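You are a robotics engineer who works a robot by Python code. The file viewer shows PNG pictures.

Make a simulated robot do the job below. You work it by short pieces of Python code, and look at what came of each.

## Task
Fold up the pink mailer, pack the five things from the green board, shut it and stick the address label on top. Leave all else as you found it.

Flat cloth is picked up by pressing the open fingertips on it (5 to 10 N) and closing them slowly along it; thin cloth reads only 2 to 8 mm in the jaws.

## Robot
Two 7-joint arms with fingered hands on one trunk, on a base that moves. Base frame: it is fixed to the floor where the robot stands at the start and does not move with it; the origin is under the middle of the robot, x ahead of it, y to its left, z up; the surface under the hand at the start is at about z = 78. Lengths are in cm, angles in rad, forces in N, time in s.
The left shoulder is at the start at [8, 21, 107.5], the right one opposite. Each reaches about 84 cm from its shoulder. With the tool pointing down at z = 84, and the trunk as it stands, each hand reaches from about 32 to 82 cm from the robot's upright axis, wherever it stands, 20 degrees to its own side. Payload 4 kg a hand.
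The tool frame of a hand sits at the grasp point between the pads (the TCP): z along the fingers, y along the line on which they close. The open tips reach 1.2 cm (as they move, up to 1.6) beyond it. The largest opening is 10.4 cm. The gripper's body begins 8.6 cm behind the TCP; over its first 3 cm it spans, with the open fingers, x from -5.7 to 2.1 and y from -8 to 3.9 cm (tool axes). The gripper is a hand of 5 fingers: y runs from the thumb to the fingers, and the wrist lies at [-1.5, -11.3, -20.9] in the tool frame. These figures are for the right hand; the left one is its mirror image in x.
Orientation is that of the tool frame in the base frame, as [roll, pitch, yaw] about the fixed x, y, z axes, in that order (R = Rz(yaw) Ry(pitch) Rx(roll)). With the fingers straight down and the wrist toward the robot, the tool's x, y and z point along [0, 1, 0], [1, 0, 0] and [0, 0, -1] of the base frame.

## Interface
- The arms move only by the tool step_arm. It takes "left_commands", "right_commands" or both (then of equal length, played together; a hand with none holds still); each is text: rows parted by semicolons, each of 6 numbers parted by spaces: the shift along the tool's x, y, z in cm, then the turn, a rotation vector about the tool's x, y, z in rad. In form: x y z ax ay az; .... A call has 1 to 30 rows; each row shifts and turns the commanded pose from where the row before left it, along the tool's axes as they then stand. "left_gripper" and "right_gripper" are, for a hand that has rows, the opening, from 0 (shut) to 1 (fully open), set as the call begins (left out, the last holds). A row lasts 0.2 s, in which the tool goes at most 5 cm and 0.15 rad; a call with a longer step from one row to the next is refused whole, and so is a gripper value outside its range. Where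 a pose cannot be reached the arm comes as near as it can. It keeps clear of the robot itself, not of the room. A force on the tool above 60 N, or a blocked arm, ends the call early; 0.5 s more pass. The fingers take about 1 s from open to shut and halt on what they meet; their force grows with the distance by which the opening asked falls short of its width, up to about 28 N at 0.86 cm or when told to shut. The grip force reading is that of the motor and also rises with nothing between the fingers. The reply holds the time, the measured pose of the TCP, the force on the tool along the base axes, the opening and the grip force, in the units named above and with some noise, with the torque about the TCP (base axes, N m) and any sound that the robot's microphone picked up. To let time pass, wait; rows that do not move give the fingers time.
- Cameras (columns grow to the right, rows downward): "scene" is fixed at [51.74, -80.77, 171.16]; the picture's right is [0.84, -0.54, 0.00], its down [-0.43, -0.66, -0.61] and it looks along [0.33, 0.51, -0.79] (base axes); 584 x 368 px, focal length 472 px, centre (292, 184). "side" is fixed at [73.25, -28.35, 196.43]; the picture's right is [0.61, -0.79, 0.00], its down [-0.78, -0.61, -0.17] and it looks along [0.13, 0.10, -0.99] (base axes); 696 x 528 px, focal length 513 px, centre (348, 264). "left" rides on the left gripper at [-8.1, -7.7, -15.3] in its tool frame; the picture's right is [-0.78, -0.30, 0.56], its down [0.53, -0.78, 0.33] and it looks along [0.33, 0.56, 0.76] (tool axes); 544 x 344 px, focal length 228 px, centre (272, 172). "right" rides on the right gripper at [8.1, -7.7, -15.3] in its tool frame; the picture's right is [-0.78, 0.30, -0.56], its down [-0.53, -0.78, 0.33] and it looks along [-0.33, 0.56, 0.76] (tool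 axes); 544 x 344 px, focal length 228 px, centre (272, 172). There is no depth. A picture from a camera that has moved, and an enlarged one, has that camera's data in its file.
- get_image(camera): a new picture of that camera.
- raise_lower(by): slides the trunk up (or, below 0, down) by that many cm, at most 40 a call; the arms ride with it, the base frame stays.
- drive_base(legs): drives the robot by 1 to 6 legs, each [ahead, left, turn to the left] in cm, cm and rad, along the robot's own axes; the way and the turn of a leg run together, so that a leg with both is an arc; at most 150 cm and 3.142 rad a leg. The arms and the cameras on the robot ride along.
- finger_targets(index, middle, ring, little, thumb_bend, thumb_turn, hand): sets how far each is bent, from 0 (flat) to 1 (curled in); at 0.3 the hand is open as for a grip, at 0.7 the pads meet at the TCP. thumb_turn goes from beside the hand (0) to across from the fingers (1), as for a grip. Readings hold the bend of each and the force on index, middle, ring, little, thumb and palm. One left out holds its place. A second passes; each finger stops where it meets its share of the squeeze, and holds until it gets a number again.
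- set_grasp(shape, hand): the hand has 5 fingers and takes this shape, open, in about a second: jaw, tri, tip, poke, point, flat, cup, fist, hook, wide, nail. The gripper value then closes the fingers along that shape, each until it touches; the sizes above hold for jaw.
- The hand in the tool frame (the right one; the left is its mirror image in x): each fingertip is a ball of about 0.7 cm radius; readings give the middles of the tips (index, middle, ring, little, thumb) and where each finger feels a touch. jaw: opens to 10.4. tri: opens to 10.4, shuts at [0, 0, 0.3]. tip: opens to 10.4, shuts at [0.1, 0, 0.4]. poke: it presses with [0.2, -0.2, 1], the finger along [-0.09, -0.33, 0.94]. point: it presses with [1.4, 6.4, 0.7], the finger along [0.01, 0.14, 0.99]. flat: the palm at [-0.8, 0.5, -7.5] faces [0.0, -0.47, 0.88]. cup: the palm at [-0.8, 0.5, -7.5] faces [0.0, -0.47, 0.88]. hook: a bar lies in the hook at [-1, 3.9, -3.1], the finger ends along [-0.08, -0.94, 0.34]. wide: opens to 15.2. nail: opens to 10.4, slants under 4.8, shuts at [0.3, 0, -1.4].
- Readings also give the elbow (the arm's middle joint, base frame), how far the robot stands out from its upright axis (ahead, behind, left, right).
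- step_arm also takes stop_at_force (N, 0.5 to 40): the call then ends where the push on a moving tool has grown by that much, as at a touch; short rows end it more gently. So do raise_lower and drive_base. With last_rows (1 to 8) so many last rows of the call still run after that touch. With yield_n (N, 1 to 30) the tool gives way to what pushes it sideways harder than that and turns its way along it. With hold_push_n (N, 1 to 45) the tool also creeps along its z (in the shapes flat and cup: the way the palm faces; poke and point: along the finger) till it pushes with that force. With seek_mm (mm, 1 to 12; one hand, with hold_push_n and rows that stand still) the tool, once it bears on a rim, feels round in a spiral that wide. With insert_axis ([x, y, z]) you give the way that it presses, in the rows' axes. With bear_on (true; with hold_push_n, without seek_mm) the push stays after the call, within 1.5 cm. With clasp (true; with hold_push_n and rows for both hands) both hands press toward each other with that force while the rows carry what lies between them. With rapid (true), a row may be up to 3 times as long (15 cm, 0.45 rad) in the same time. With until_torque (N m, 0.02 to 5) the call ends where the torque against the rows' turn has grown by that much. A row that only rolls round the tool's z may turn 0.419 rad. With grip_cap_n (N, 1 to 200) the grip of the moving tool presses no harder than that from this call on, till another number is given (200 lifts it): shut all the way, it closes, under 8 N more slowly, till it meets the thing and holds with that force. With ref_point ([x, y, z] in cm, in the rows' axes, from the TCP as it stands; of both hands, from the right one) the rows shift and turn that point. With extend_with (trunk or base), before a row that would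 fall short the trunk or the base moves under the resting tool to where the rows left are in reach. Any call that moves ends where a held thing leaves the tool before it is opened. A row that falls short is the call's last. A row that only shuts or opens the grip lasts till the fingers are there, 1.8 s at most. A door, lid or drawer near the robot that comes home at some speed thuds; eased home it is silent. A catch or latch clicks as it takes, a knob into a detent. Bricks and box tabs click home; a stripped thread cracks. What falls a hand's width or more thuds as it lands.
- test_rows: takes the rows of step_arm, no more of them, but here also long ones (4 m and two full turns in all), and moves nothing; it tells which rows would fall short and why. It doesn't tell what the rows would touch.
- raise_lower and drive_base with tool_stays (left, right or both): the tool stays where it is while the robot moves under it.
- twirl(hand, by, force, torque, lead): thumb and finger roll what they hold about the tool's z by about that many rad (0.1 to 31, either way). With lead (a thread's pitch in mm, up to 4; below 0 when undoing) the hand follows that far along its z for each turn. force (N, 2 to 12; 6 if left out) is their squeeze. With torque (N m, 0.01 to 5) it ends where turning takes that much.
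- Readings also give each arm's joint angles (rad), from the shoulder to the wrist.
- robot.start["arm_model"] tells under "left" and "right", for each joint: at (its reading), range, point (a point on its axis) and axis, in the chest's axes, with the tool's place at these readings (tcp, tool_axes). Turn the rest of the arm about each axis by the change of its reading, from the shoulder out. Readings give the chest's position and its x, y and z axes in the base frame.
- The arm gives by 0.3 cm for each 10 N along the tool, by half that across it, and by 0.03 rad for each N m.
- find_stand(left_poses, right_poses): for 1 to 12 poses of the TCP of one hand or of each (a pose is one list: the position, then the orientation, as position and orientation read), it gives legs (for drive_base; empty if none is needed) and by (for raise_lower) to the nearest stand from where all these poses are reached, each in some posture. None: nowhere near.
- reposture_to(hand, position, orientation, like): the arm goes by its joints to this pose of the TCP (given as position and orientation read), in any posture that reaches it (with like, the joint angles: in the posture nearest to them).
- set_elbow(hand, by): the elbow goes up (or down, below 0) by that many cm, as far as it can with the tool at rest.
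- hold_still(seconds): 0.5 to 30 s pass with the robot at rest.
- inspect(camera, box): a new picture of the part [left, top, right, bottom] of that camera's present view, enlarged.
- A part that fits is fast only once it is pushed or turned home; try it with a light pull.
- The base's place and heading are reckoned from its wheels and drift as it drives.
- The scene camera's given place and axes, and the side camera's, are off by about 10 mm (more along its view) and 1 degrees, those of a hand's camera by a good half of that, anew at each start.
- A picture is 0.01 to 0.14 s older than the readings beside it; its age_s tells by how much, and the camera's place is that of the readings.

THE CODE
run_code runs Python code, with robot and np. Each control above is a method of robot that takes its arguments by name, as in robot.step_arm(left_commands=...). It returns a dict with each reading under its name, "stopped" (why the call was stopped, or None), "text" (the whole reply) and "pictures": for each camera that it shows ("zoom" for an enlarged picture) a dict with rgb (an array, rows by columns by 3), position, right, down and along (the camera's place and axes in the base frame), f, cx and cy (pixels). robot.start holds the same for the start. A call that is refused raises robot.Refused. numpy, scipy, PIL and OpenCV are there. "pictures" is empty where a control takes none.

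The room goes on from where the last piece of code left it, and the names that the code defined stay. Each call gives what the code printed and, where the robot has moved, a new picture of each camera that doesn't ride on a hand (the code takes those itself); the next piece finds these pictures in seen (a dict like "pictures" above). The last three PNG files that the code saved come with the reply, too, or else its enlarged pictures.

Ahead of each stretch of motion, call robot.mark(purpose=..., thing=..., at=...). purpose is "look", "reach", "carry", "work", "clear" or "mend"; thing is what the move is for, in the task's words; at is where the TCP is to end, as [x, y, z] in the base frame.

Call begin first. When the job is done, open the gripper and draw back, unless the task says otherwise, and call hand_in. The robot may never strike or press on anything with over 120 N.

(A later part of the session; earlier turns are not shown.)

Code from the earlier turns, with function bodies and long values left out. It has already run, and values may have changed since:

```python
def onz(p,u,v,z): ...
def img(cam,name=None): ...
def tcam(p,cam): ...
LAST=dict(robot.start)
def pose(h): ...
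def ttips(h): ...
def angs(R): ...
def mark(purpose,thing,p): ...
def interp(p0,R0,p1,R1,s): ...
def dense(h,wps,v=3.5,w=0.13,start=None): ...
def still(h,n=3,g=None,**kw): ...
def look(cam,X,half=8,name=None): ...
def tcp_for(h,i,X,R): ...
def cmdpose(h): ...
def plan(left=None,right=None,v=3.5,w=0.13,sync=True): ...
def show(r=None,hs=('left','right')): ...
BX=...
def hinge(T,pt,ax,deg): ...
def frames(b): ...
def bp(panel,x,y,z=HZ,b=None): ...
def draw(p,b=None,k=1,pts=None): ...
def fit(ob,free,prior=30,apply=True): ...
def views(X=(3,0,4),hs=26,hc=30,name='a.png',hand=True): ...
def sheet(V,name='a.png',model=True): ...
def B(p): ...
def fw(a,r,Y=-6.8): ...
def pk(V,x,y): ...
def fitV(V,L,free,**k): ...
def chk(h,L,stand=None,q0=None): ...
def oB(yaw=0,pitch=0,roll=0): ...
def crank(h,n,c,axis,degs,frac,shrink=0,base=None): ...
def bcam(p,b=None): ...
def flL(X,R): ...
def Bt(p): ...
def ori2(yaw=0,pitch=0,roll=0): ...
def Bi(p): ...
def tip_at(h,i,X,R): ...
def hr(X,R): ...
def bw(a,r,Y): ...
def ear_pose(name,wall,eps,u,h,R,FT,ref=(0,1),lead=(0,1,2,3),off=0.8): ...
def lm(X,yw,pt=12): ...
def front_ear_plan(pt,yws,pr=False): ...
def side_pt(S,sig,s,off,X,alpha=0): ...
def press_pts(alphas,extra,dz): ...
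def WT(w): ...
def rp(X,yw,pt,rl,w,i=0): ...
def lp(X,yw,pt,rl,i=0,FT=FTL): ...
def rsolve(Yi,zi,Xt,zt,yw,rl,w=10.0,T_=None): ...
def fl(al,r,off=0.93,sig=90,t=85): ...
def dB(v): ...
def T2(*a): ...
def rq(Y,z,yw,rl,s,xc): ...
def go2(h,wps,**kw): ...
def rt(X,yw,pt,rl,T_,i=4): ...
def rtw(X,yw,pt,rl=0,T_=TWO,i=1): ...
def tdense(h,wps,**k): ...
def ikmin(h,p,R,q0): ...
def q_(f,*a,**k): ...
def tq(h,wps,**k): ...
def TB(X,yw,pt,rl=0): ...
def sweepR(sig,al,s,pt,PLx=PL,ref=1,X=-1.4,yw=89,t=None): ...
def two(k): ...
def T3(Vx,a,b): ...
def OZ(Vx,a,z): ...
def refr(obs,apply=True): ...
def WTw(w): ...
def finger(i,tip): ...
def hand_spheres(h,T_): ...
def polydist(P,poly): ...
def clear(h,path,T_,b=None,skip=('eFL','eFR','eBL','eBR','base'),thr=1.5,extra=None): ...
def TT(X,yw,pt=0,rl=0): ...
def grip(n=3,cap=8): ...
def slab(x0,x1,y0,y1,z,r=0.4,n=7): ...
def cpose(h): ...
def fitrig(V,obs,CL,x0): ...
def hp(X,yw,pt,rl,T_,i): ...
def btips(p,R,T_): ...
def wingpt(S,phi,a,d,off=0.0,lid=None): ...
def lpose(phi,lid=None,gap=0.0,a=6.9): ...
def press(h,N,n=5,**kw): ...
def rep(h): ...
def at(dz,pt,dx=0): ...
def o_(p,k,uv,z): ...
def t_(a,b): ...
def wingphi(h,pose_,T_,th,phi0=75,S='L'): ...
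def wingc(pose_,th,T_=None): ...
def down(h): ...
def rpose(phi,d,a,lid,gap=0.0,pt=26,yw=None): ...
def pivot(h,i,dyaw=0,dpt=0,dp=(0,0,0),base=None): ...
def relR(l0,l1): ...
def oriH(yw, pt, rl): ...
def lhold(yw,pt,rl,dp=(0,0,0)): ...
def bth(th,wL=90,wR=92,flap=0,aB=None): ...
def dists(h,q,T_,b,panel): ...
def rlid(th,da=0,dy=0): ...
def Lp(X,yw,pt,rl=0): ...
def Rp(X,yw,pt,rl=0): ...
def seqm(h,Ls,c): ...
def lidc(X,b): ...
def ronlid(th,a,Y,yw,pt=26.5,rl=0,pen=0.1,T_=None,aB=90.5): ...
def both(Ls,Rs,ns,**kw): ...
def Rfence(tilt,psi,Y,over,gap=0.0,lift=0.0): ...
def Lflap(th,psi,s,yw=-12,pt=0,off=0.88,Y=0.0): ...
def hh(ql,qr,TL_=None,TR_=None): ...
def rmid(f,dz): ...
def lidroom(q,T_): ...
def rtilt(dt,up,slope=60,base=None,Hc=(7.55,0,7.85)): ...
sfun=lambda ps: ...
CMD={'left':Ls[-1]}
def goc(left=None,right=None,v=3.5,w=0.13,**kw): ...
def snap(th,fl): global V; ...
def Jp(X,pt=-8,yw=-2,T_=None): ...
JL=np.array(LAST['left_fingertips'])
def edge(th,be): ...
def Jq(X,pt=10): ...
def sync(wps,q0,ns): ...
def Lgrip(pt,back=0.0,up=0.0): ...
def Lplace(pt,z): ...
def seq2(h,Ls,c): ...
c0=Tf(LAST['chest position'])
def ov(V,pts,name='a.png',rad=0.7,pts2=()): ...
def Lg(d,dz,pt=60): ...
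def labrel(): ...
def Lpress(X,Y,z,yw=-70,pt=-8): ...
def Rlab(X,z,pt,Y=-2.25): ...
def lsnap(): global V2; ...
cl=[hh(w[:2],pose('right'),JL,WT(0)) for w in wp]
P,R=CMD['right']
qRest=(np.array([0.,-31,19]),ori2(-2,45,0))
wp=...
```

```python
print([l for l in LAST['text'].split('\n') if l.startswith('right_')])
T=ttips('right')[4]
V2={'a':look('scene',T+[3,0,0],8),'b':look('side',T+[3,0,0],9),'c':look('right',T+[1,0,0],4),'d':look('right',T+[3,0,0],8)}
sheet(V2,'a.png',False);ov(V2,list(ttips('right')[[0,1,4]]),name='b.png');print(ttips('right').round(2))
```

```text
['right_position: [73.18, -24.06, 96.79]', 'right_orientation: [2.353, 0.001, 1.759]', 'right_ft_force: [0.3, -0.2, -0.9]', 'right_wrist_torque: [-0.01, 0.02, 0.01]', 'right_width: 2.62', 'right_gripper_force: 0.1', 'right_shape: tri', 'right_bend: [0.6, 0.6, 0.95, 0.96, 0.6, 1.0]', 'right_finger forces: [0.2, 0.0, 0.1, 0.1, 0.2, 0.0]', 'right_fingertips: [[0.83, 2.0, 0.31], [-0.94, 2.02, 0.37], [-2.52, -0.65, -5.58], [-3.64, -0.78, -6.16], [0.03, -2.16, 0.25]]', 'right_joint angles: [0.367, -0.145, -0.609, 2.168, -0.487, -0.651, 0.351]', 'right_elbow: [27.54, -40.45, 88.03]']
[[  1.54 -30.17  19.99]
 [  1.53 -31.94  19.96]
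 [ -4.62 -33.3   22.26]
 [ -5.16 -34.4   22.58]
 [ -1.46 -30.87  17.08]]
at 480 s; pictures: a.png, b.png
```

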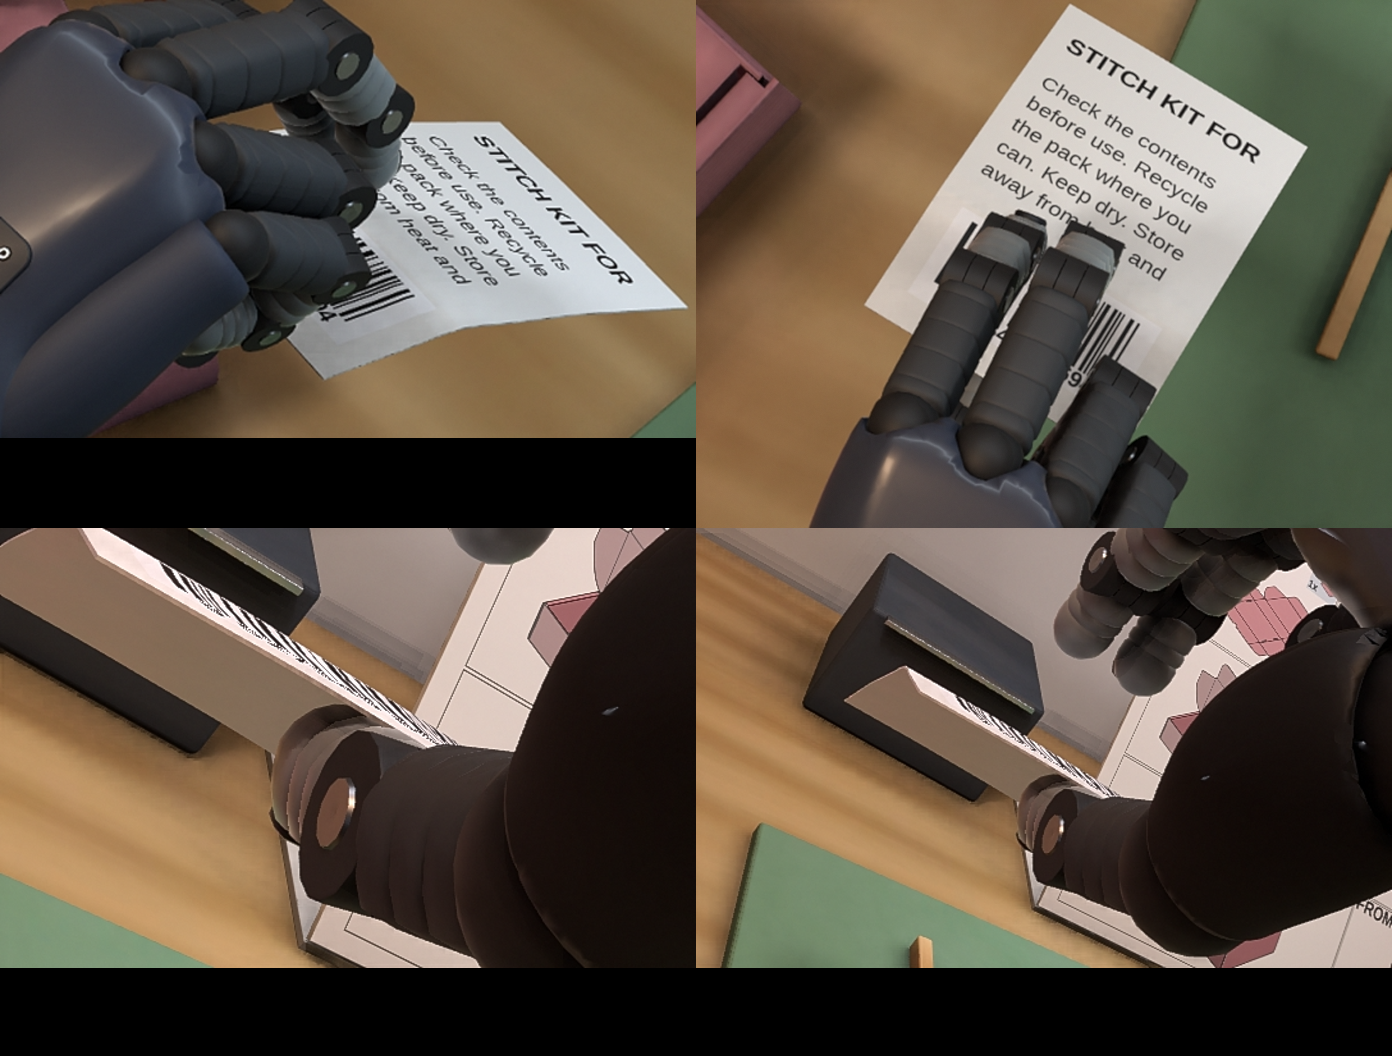

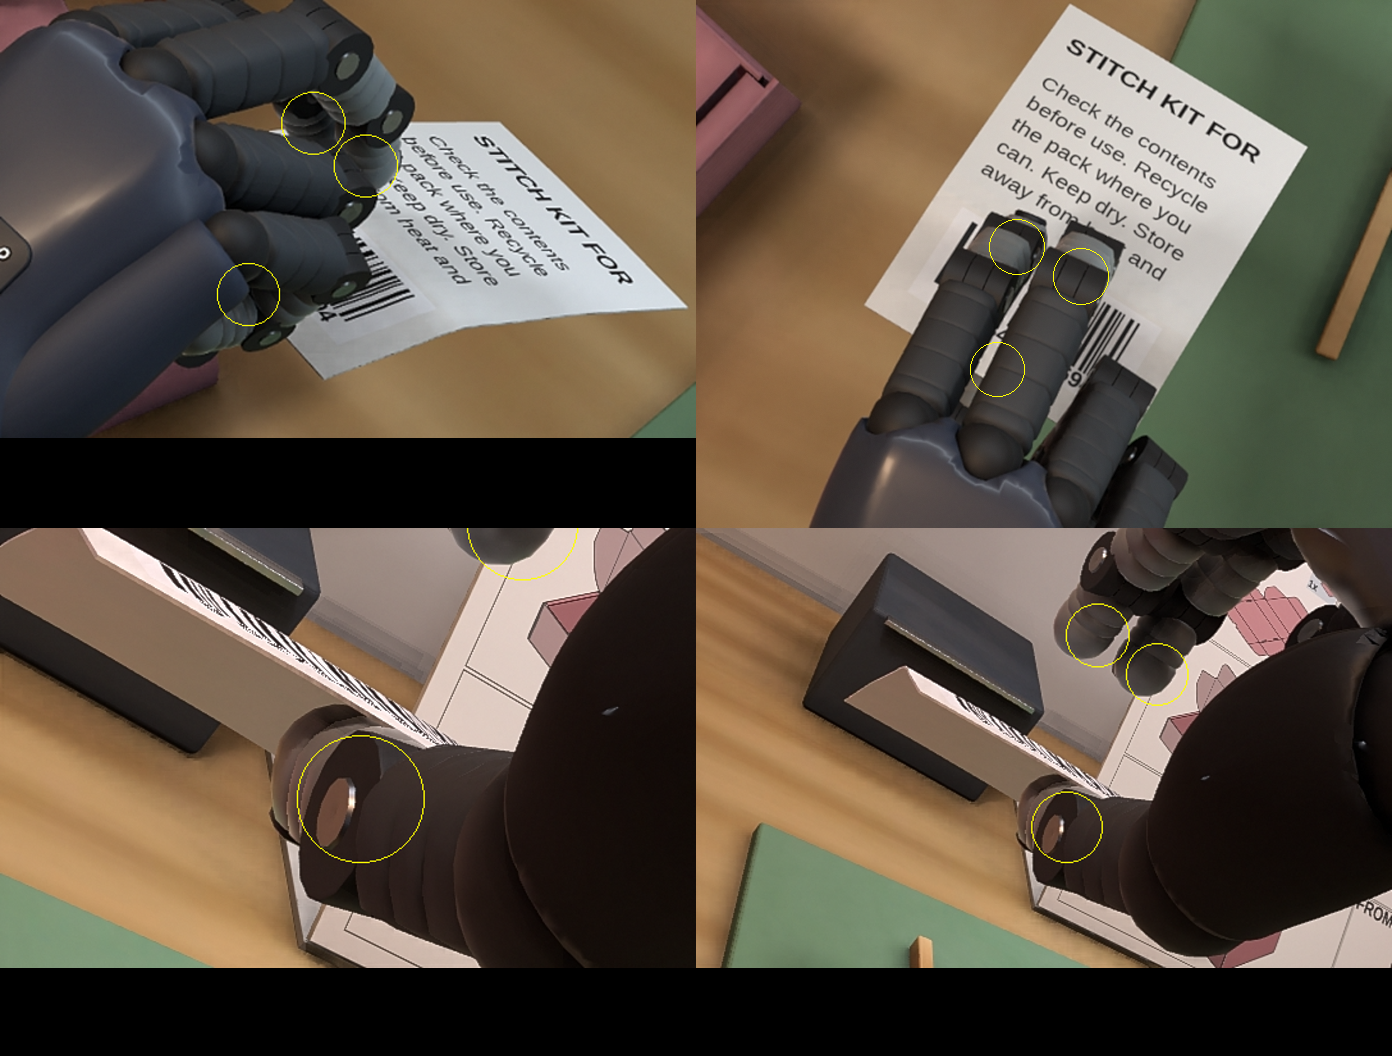

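```python
CO={}
for n,a,b in[('fr',(688,307),(1306,148)),('fl',(500,122),(1070,5))]: CO[n]=T3(V2,a,b)[0];print(n,T3(V2,a,b))
p,uv=pk(V2,865,303);p2,uv2=pk(V2,922,697);print('nl',T3(V2,(865,303),(922,697)));p,uv=pk(V2,325,379);print('nr',[onz(p,*uv,z).round(2) for z in(17.4,17.8,18.2)])
V={'a':look('side',B((-2,0,8)),20),'b':look('scene',B((-2,0,6)),22),'c':tcam(img('left'),'left'),'d':tcam(img('right'),'right')};sheet(V,'a.png',False)
```

```text
fr (array([  7.43, -35.86,  12.75]), 0.2)
fl (array([  8.33, -28.35,  12.65]), 0.3)
nl (array([ -1.29, -27.  ,  17.92]), 3.8)
nr [array([ -1.97, -34.09,  17.4 ]), array([ -2.13, -34.34,  17.8 ]), array([ -2.3 , -34.59,  18.2 ])]
at 480 s; pictures: a.png
```

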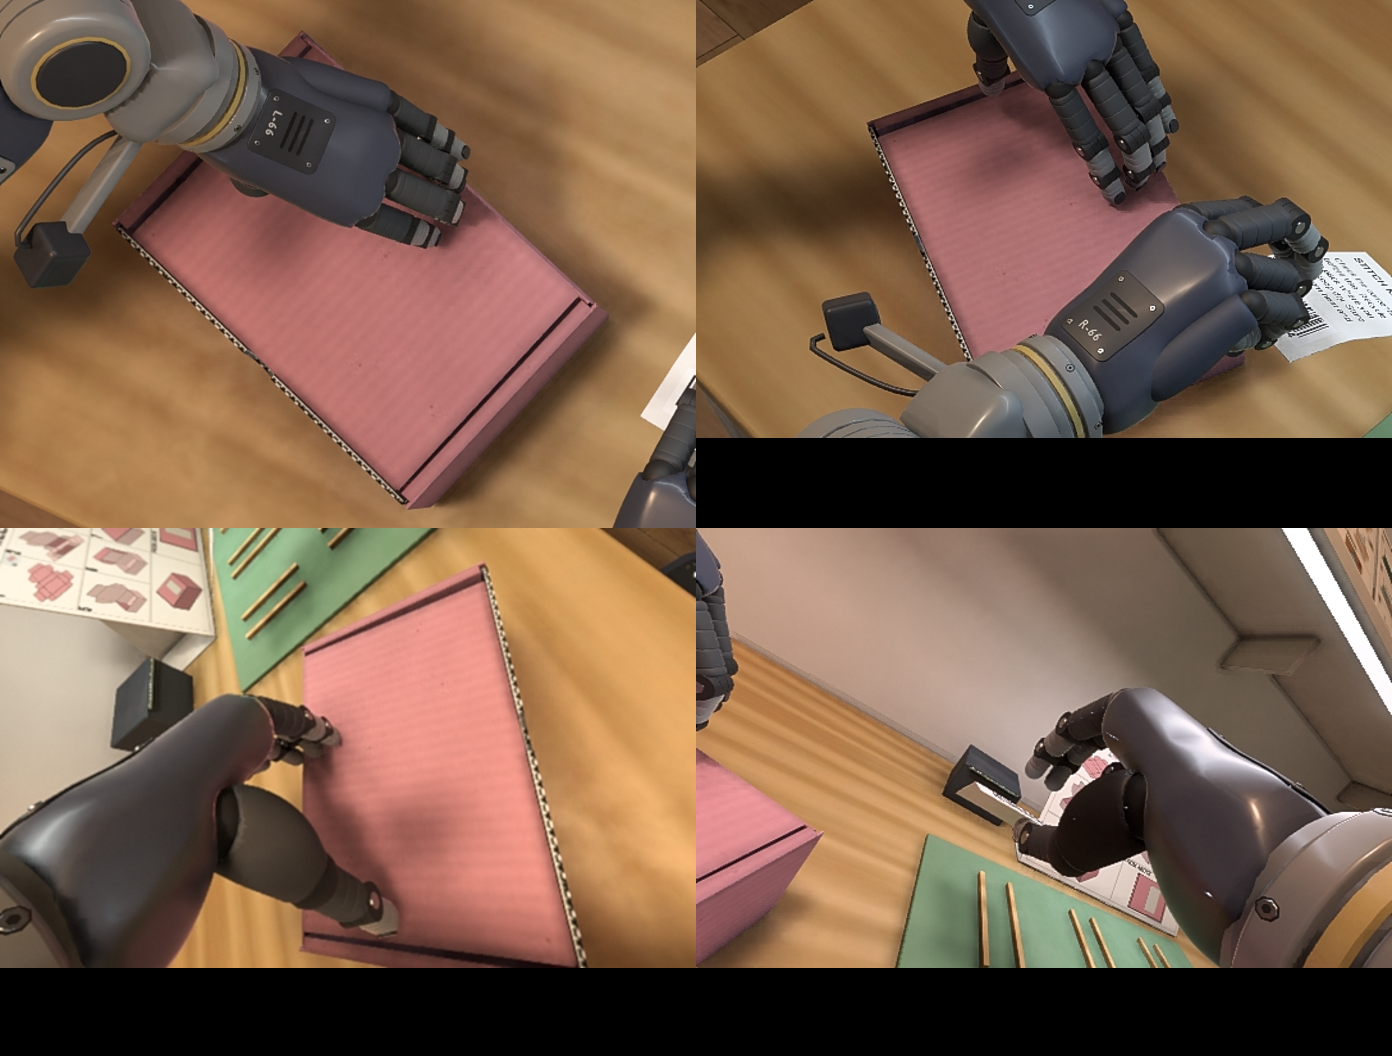

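```python
L=[(113,222,'sL',-7.82,19.7,0),(303,32,'sL',7.82,19.7,0),(596,304,'sR',7.82,-19.7,0),(608,316,'base',7.85,-12.05,0),(408,509,'sR',-7.82,-19.7,0),(867,123,'sL',-7.82,19.7,0)]
fitV(V,L,['x','y','yaw']);sheet(V,'b.png',True)
Pc,Rc=CMD['right'];Pm,Rm=pose('right');FAR=Rm.T@((CO['fr']+CO['fl'])/2-Pm);d_=CO['fl']-CO['fr'];lyaw=np.degrees(np.arctan2(-d_[0],d_[1]));print(lyaw,angs(Rc),Pc-Pm)
def Rfar(X,z,Y=-2.0,pt=45):
    R=ori2(angs(Rc)[0]+BX['yaw']-lyaw,pt,0);return B((X,Y,z))-R@FAR+(Pc-Pm),R
qa=Rfar(5.6,10.2);mid=interp(Pc,Rc,qa[0],qa[1],0.5);wp=[(mid[0]+[0,0,1.0],mid[1]),qa]
print(tq('right',wp+[Rfar(4.3,4.8)]),Bi(qa[0]))
CMD['left']=cmdpose('left');qReady=Lpress(4,6.5,12.5);P,R=CMD['left']
DR=dense('right',wp,1.8,0.05,CMD['right']);DL=dense('left',[(P+[0,0,1.0],R),qReady],1.8,0.1,CMD['left']);DL=DL+[DL[-1]]*(len(DR)-len(DL))
print(len(DR),min(hh(a,b,JL,WT(2.6))[0] for a,b in zip(DL,DR)))
```

```text
{'x': -0.32, 'y': -7.56, 'yaw': -18.2} res(mm) [1.6 2.3 1.9 2.3 0.4 1.5]
-6.833748086449924 [-2. 45. -0.] [ 0.12 -0.06  0.21]
(10, 'every row is in reach') [-2.33 -1.83 16.53]
14 6.0
at 480 s; pictures: scene, side, b.png
```

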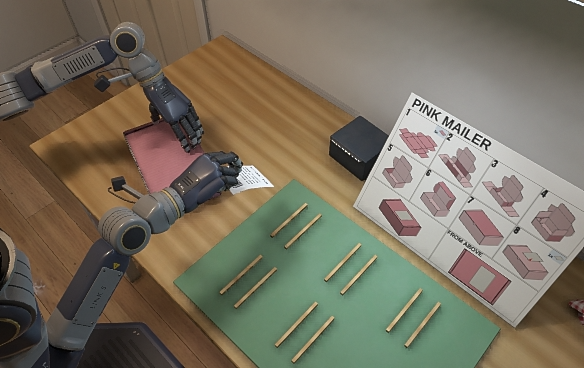

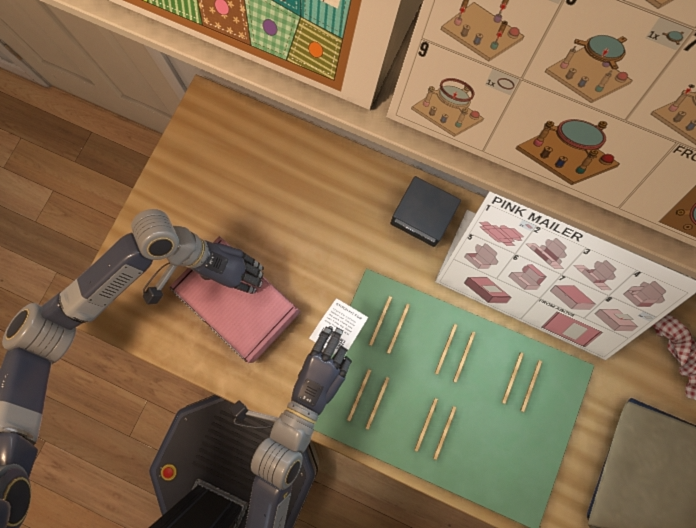

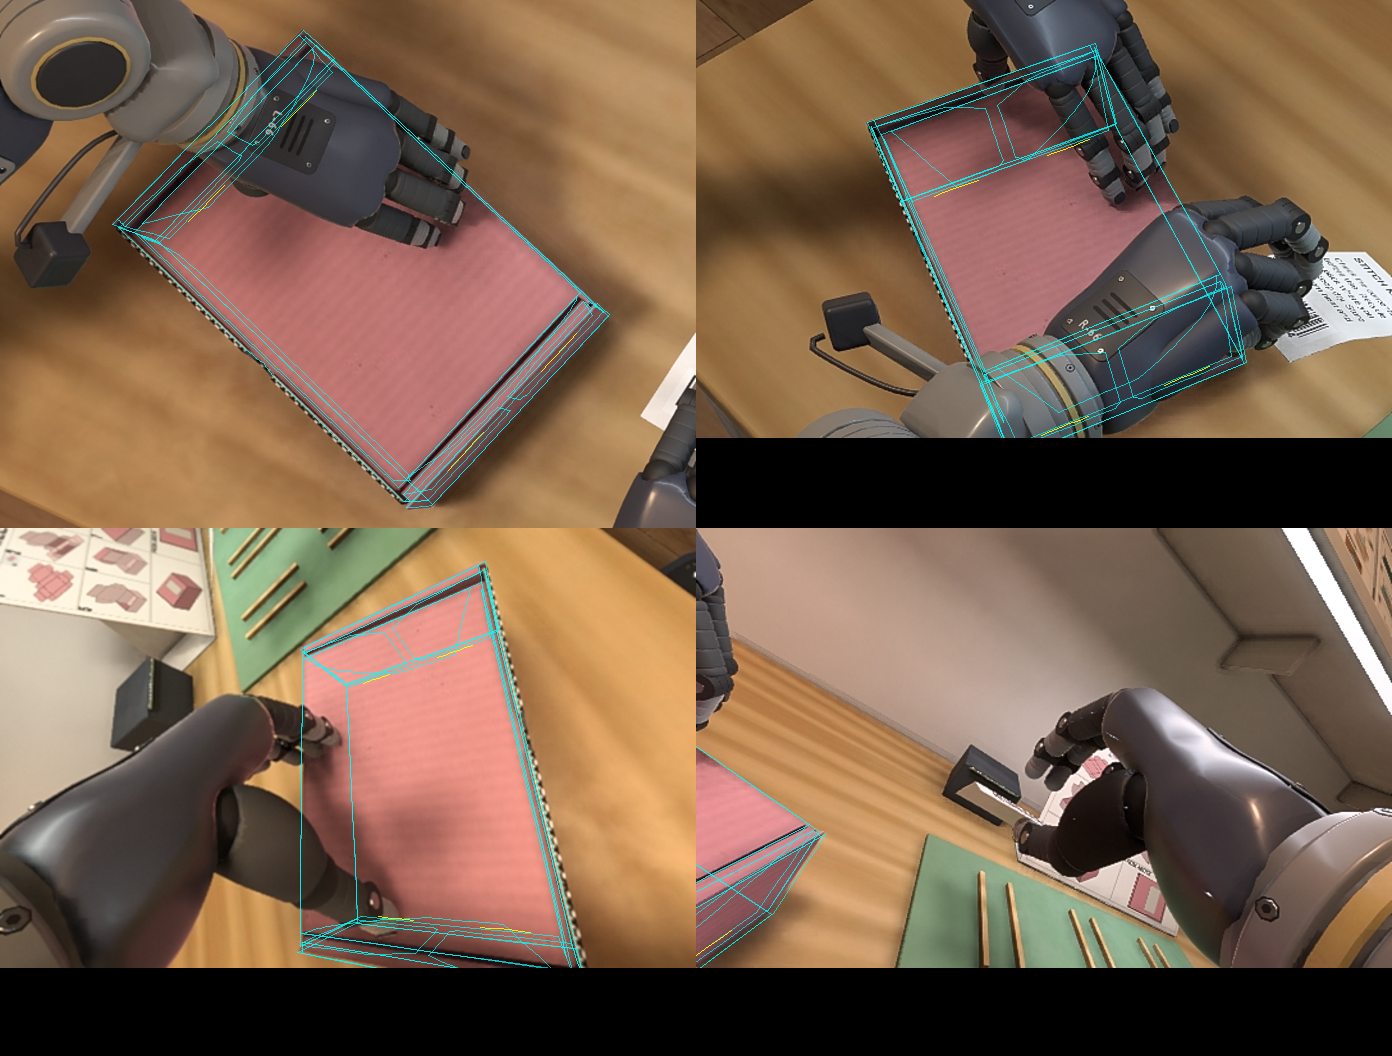

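```python
mark('mend','address label',qa[0])
r=goc(left=DL,right=DR,v=4.9,w=0.149)
def lsnap():
    global V2
    V2={'a':look('scene',B((0,-2,10)),14),'b':look('side',B((0,-2,9)),14),'c':look('right',B((-1,-2,10)),10),'d':tcam(img('left'),'left')}
    ov(V2,list(ttips('right')[[4]]),pts2=[B((x,y,7.85)) for x in(-5.7,5.7) for y in(1.8,-5.8)])
lsnap()
```

```text
left t=483.1 [ 4.5   3.83 13.81] ypr [-88.   -8.7  -0.6] F [ 0.1  0.1 -0.5] w 10.13 ff [0.1, 0.0, 0.0, 0.0, 0.0, 0.0] elb [-21.  21.  26.] touch None
right t=483.1 [-3.24 -8.41 16.57] ypr [-13.   45.3  -0.3] F [0.1 0.1 0.1] w 2.62 ff [0.1, 0.1, 0.0, 0.0, 0.1, 0.0] elb [-29. -33.  13.] touch None
at 483 s; pictures: scene, side, a.png
```

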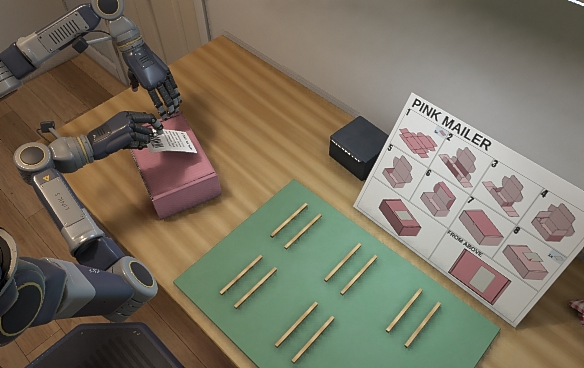

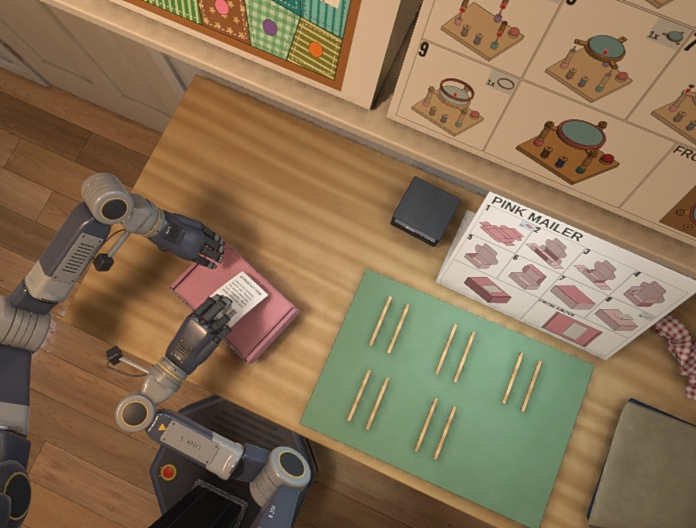

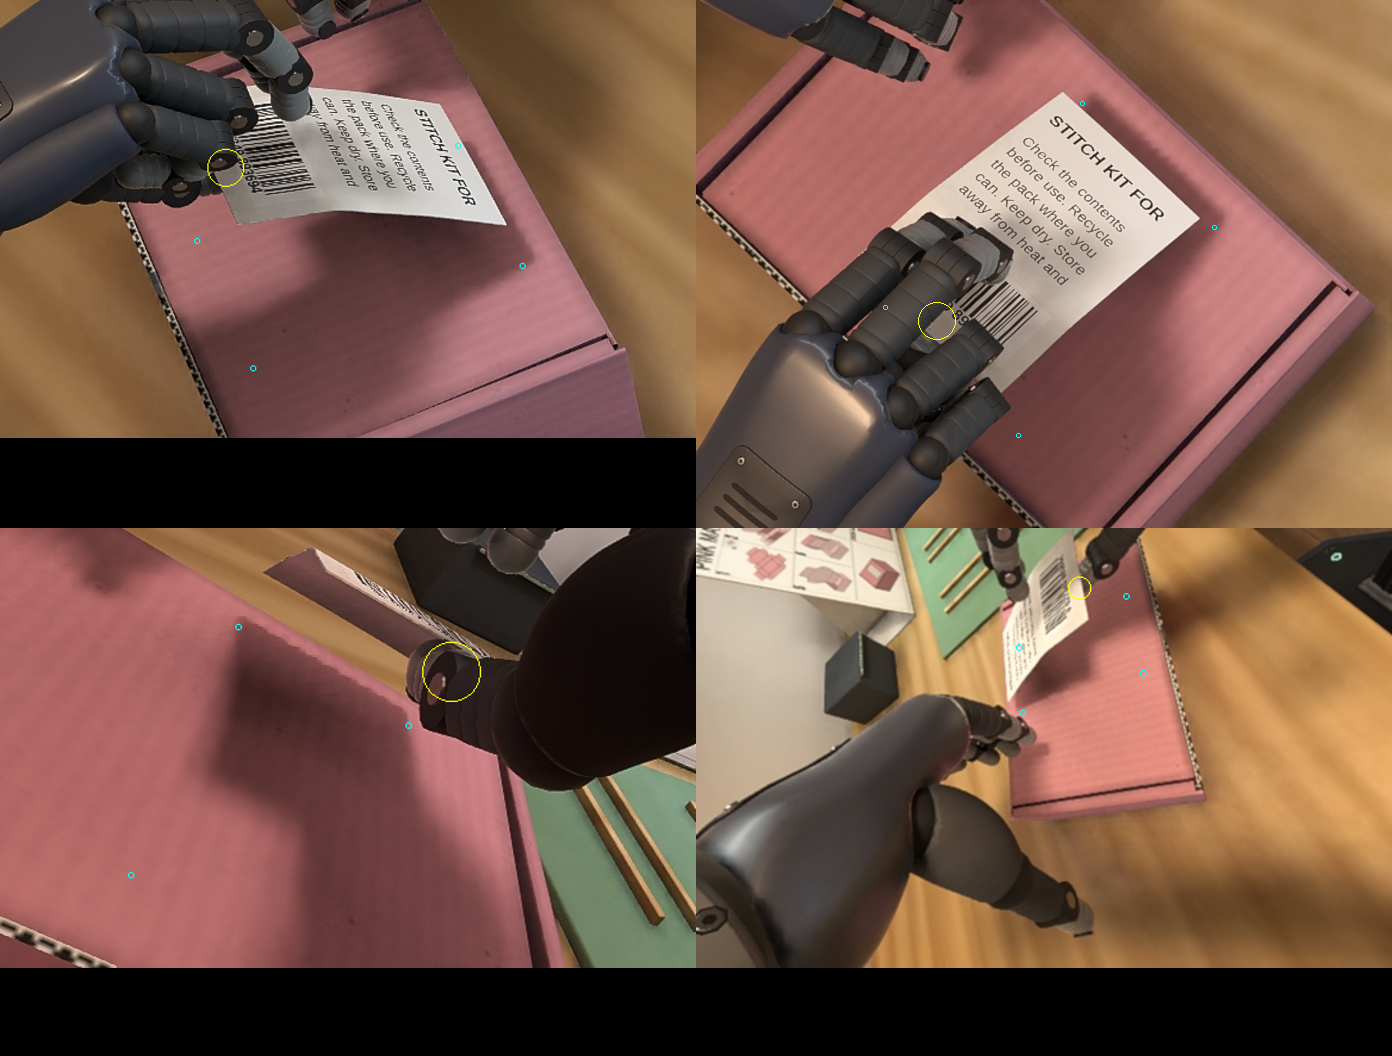

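```python
fr=T2(pk(V2,506,225),pk(V2,1199,217))[0];fl=T2(pk(V2,440,104),pk(V2,1063,93))[0];th0=Bi(ttips('right')[4]);print(fr,fl,th0)
far=(fr+fl)/2;P,R=CMD['right'];d0=np.array([5.7,-2.0,8.0])-far;print(d0)
def Rth(X,z): return P+dB((X-th0[0],d0[1],z-th0[2])),R
t1=th0+d0;wp=[Rth(t1[0],t1[2]),Rth(t1[0]-0.65,t1[2]-1.5),Rth(-4.95,9.45)];print(t1)
mark('mend','address label',wp[-1][0])
r=goc(right=wp,v=0.7,stop_at_force=4);rep('right');lsnap()
```

```text
[ 5.57 -5.45 10.14] [ 5.5   2.04 10.32] [-3.84 -1.81 14.86]
[ 0.17 -0.29 -2.23]
[-3.68 -2.1  12.63]
right t=486.8 [-4.17 -8.38 10.86] ypr [-13.   45.3  -0.2] F [ 1.5  0.7 -0.2] w 2.62 ff [0.0, 0.1, 0.1, 0.0, 0.1, 0.1] elb [-31. -34.  12.] touch None
   box F [-0.17  0.17  0.01] touch [] tips [[-1.9, -1.0, 12.1], [-1.6, -2.8, 12.0], [-7.6, -4.9, 14.3], [-8.0, -6.0, 14.6], [-4.7, -2.1, 9.1]]
at 487 s; pictures: scene, side, a.png
```

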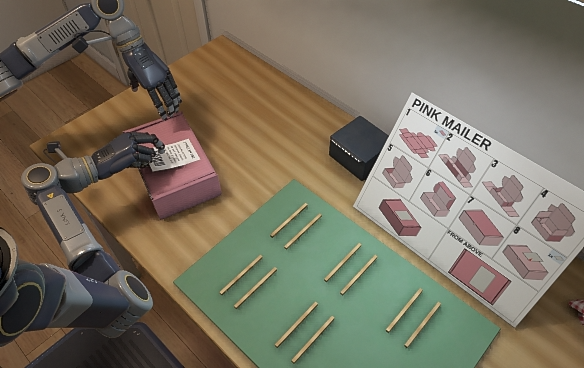

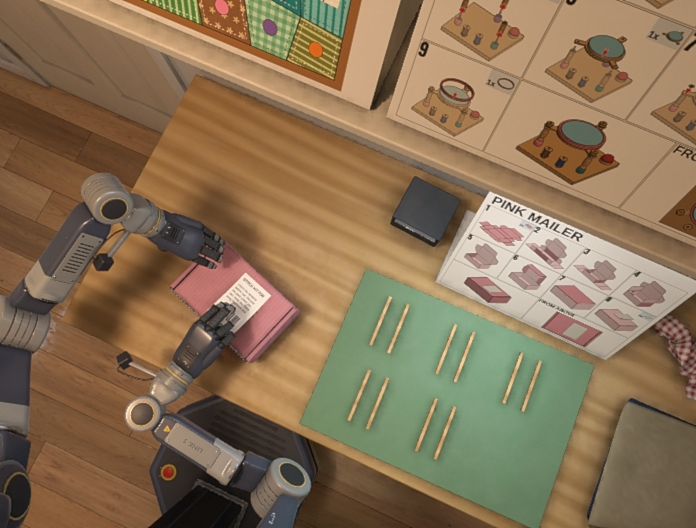

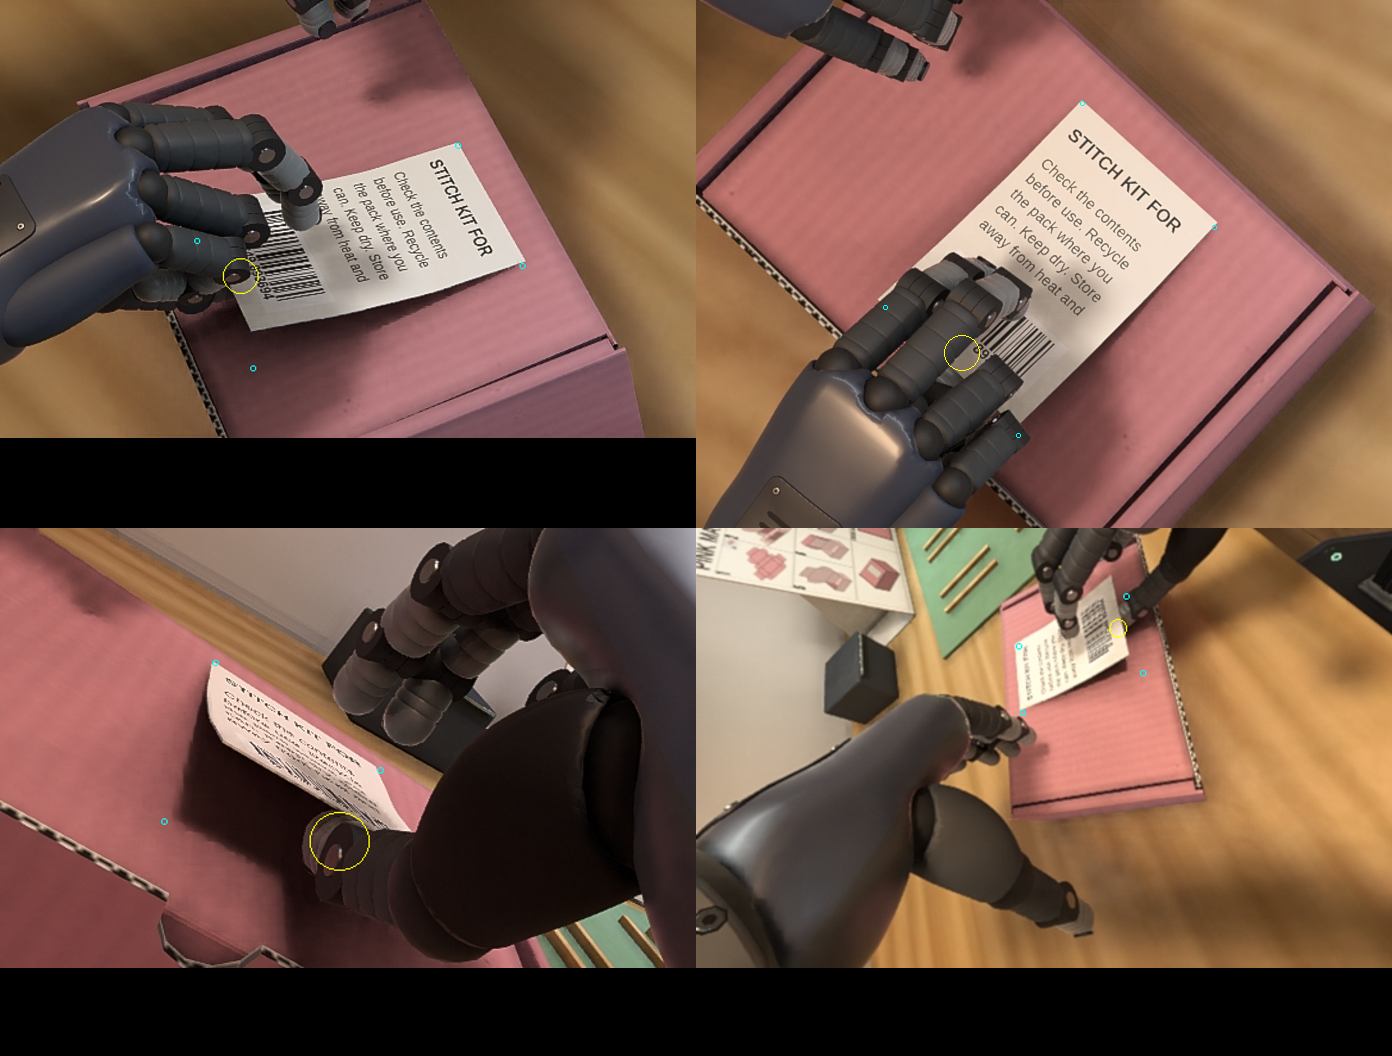

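```python
def Lp2(X,Y,z,yw=-72,pt=-8,rl=7): return hp((X,Y,z),yw,pt,rl,JL,1)
wp=[Lp2(4.1,1.5,11.6),Lp2(3.8,-1.6,10.2),(*Lp2(3.8,-1.8,9.2),1.0)]
cl=[hh(w[:2],pose('right'),JL,WT(2.6)) for w in wp];print(cl,btips(*wp[-1][:2],JL).round(2).tolist());assert min(c[0] for c in cl)>0.2
mark('work','address label',Lp2(3.8,-1.8,8.6)[0])
r=goc(left=wp,v=2.8);rep('left')
r=still('left',n=7,hold_push_n=13,insert_axis=down('left'));rep('left');print(LAST['right_finger forces'],LAST['right_ft_force'])
lsnap()
```

```text
[(2.2, 'index2', 'index2'), (0.5, 'index1', 'middle2'), (0.3, 'index1', 'middle2')] [[2.0, -1.94, 9.24], [3.8, -1.8, 9.2], [5.3, -1.41, 10.0], [6.59, -0.69, 12.1], [-1.59, 8.64, 10.76]]
left t=488.2 [ 1.76 -4.08 10.31] ypr [-89.1  -8.8   6.8] F [-0.7 -0.2  0. ] w 10.13 ff [0.0, 0.0, 0.0, 0.1, 0.0, 0.1] elb [-23.  19.  22.] touch None
   box F [-0.34  0.35  3.69] touch [] tips [[2.2, -1.7, 9.0], [3.9, -1.1, 9.2], [5.4, -0.8, 9.7], [6.7, -0.4, 11.8], [-1.1, 9.6, 11.0]]
left t=489.8 [ 1.8  -4.13  9.69] ypr [-89.2  -7.3   7.3] F [-0.6  2.8 13.6] w 10.01 ff [0.0, 13.6, 0.1, 0.0, 0.0, 0.1] elb [-24.  19.  21.] touch [(1, array([ 2.73, -9.93,  7.86]))]
   box F [-0.98  0.94  9.46] touch [(1, [3.6, -1.3, 7.9])] tips [[2.3, -1.8, 8.5], [3.9, -1.1, 8.6], [5.5, -0.9, 9.3], [6.7, -0.4, 11.4], [-1.0, 9.6, 10.2]]
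[0.0, 0.0, 0.1, 0.0, 0.1, 0.1] [0.1, 0.2, -0.1]
at 490 s; pictures: scene, side, a.png
```

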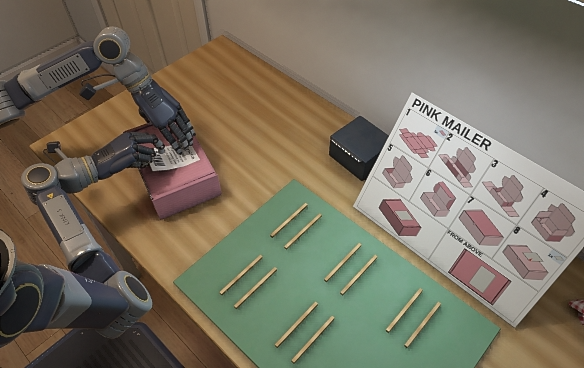

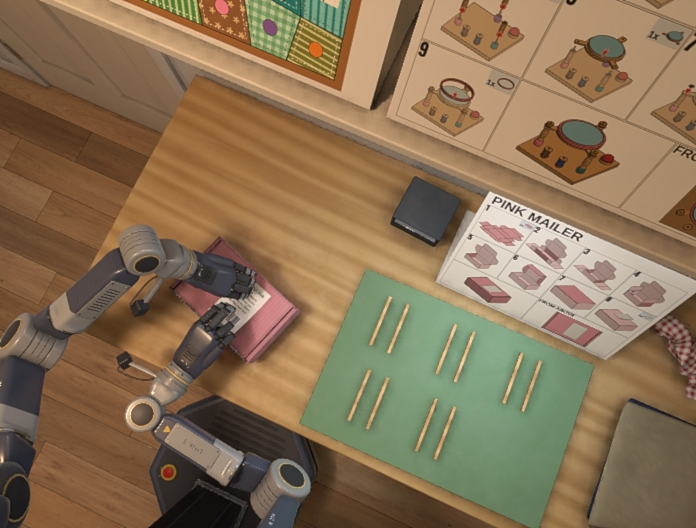

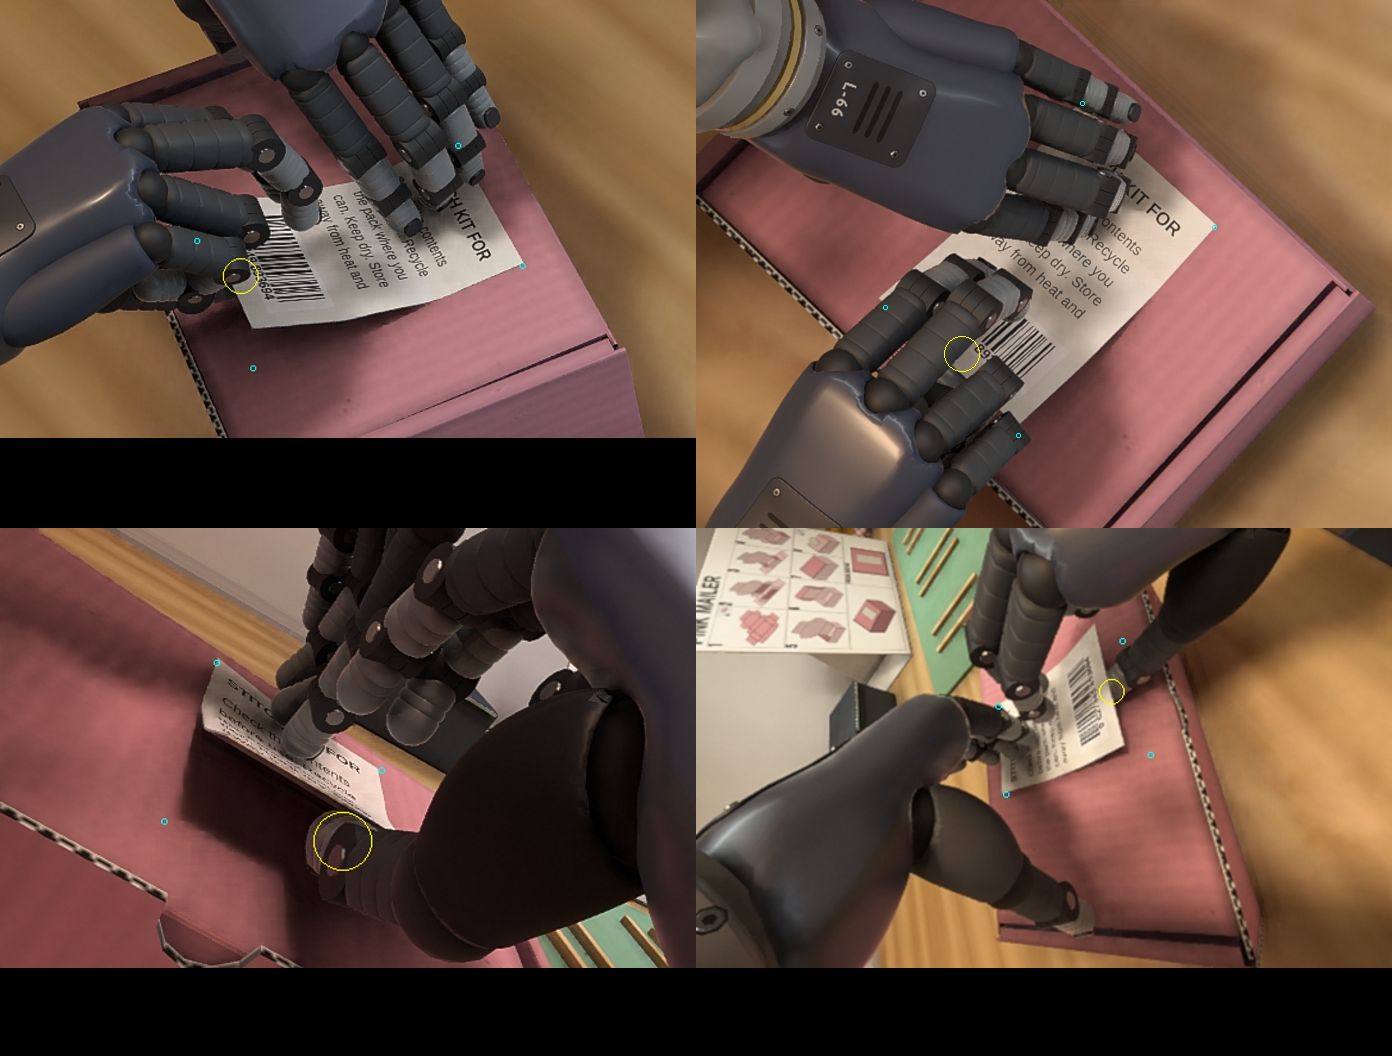

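```python
P,R=CMD['right'];q=(P+dB((-2.4,0,0.35)),R)
mark('clear','address label',q[0])
r=goc(right=[q],v=0.3,stop_at_force=3.5);rep('right');print(LAST['left_finger forces'],LAST['left_ft_force'])
lsnap()
```

```text
right t=492.5 [-6.6  -7.83 11.37] ypr [-12.8  45.4  -0.2] F [-0.  -0.1 -0.2] w 2.61 ff [0.1, 0.0, 0.0, 0.0, 0.0, 0.0] elb [-31. -34.  12.] touch None
   box F [0.27 0.29 0.08] touch [] tips [[-4.3, -1.2, 12.6], [-4.1, -3.0, 12.6], [-10.1, -5.1, 14.8], [-10.5, -6.3, 15.1], [-7.2, -2.3, 9.7]]
[0.0, 14.7, 0.0, 0.0, 0.1, 0.0] [-4.0, 4.2, 13.9]
at 493 s; pictures: scene, side, a.png
```

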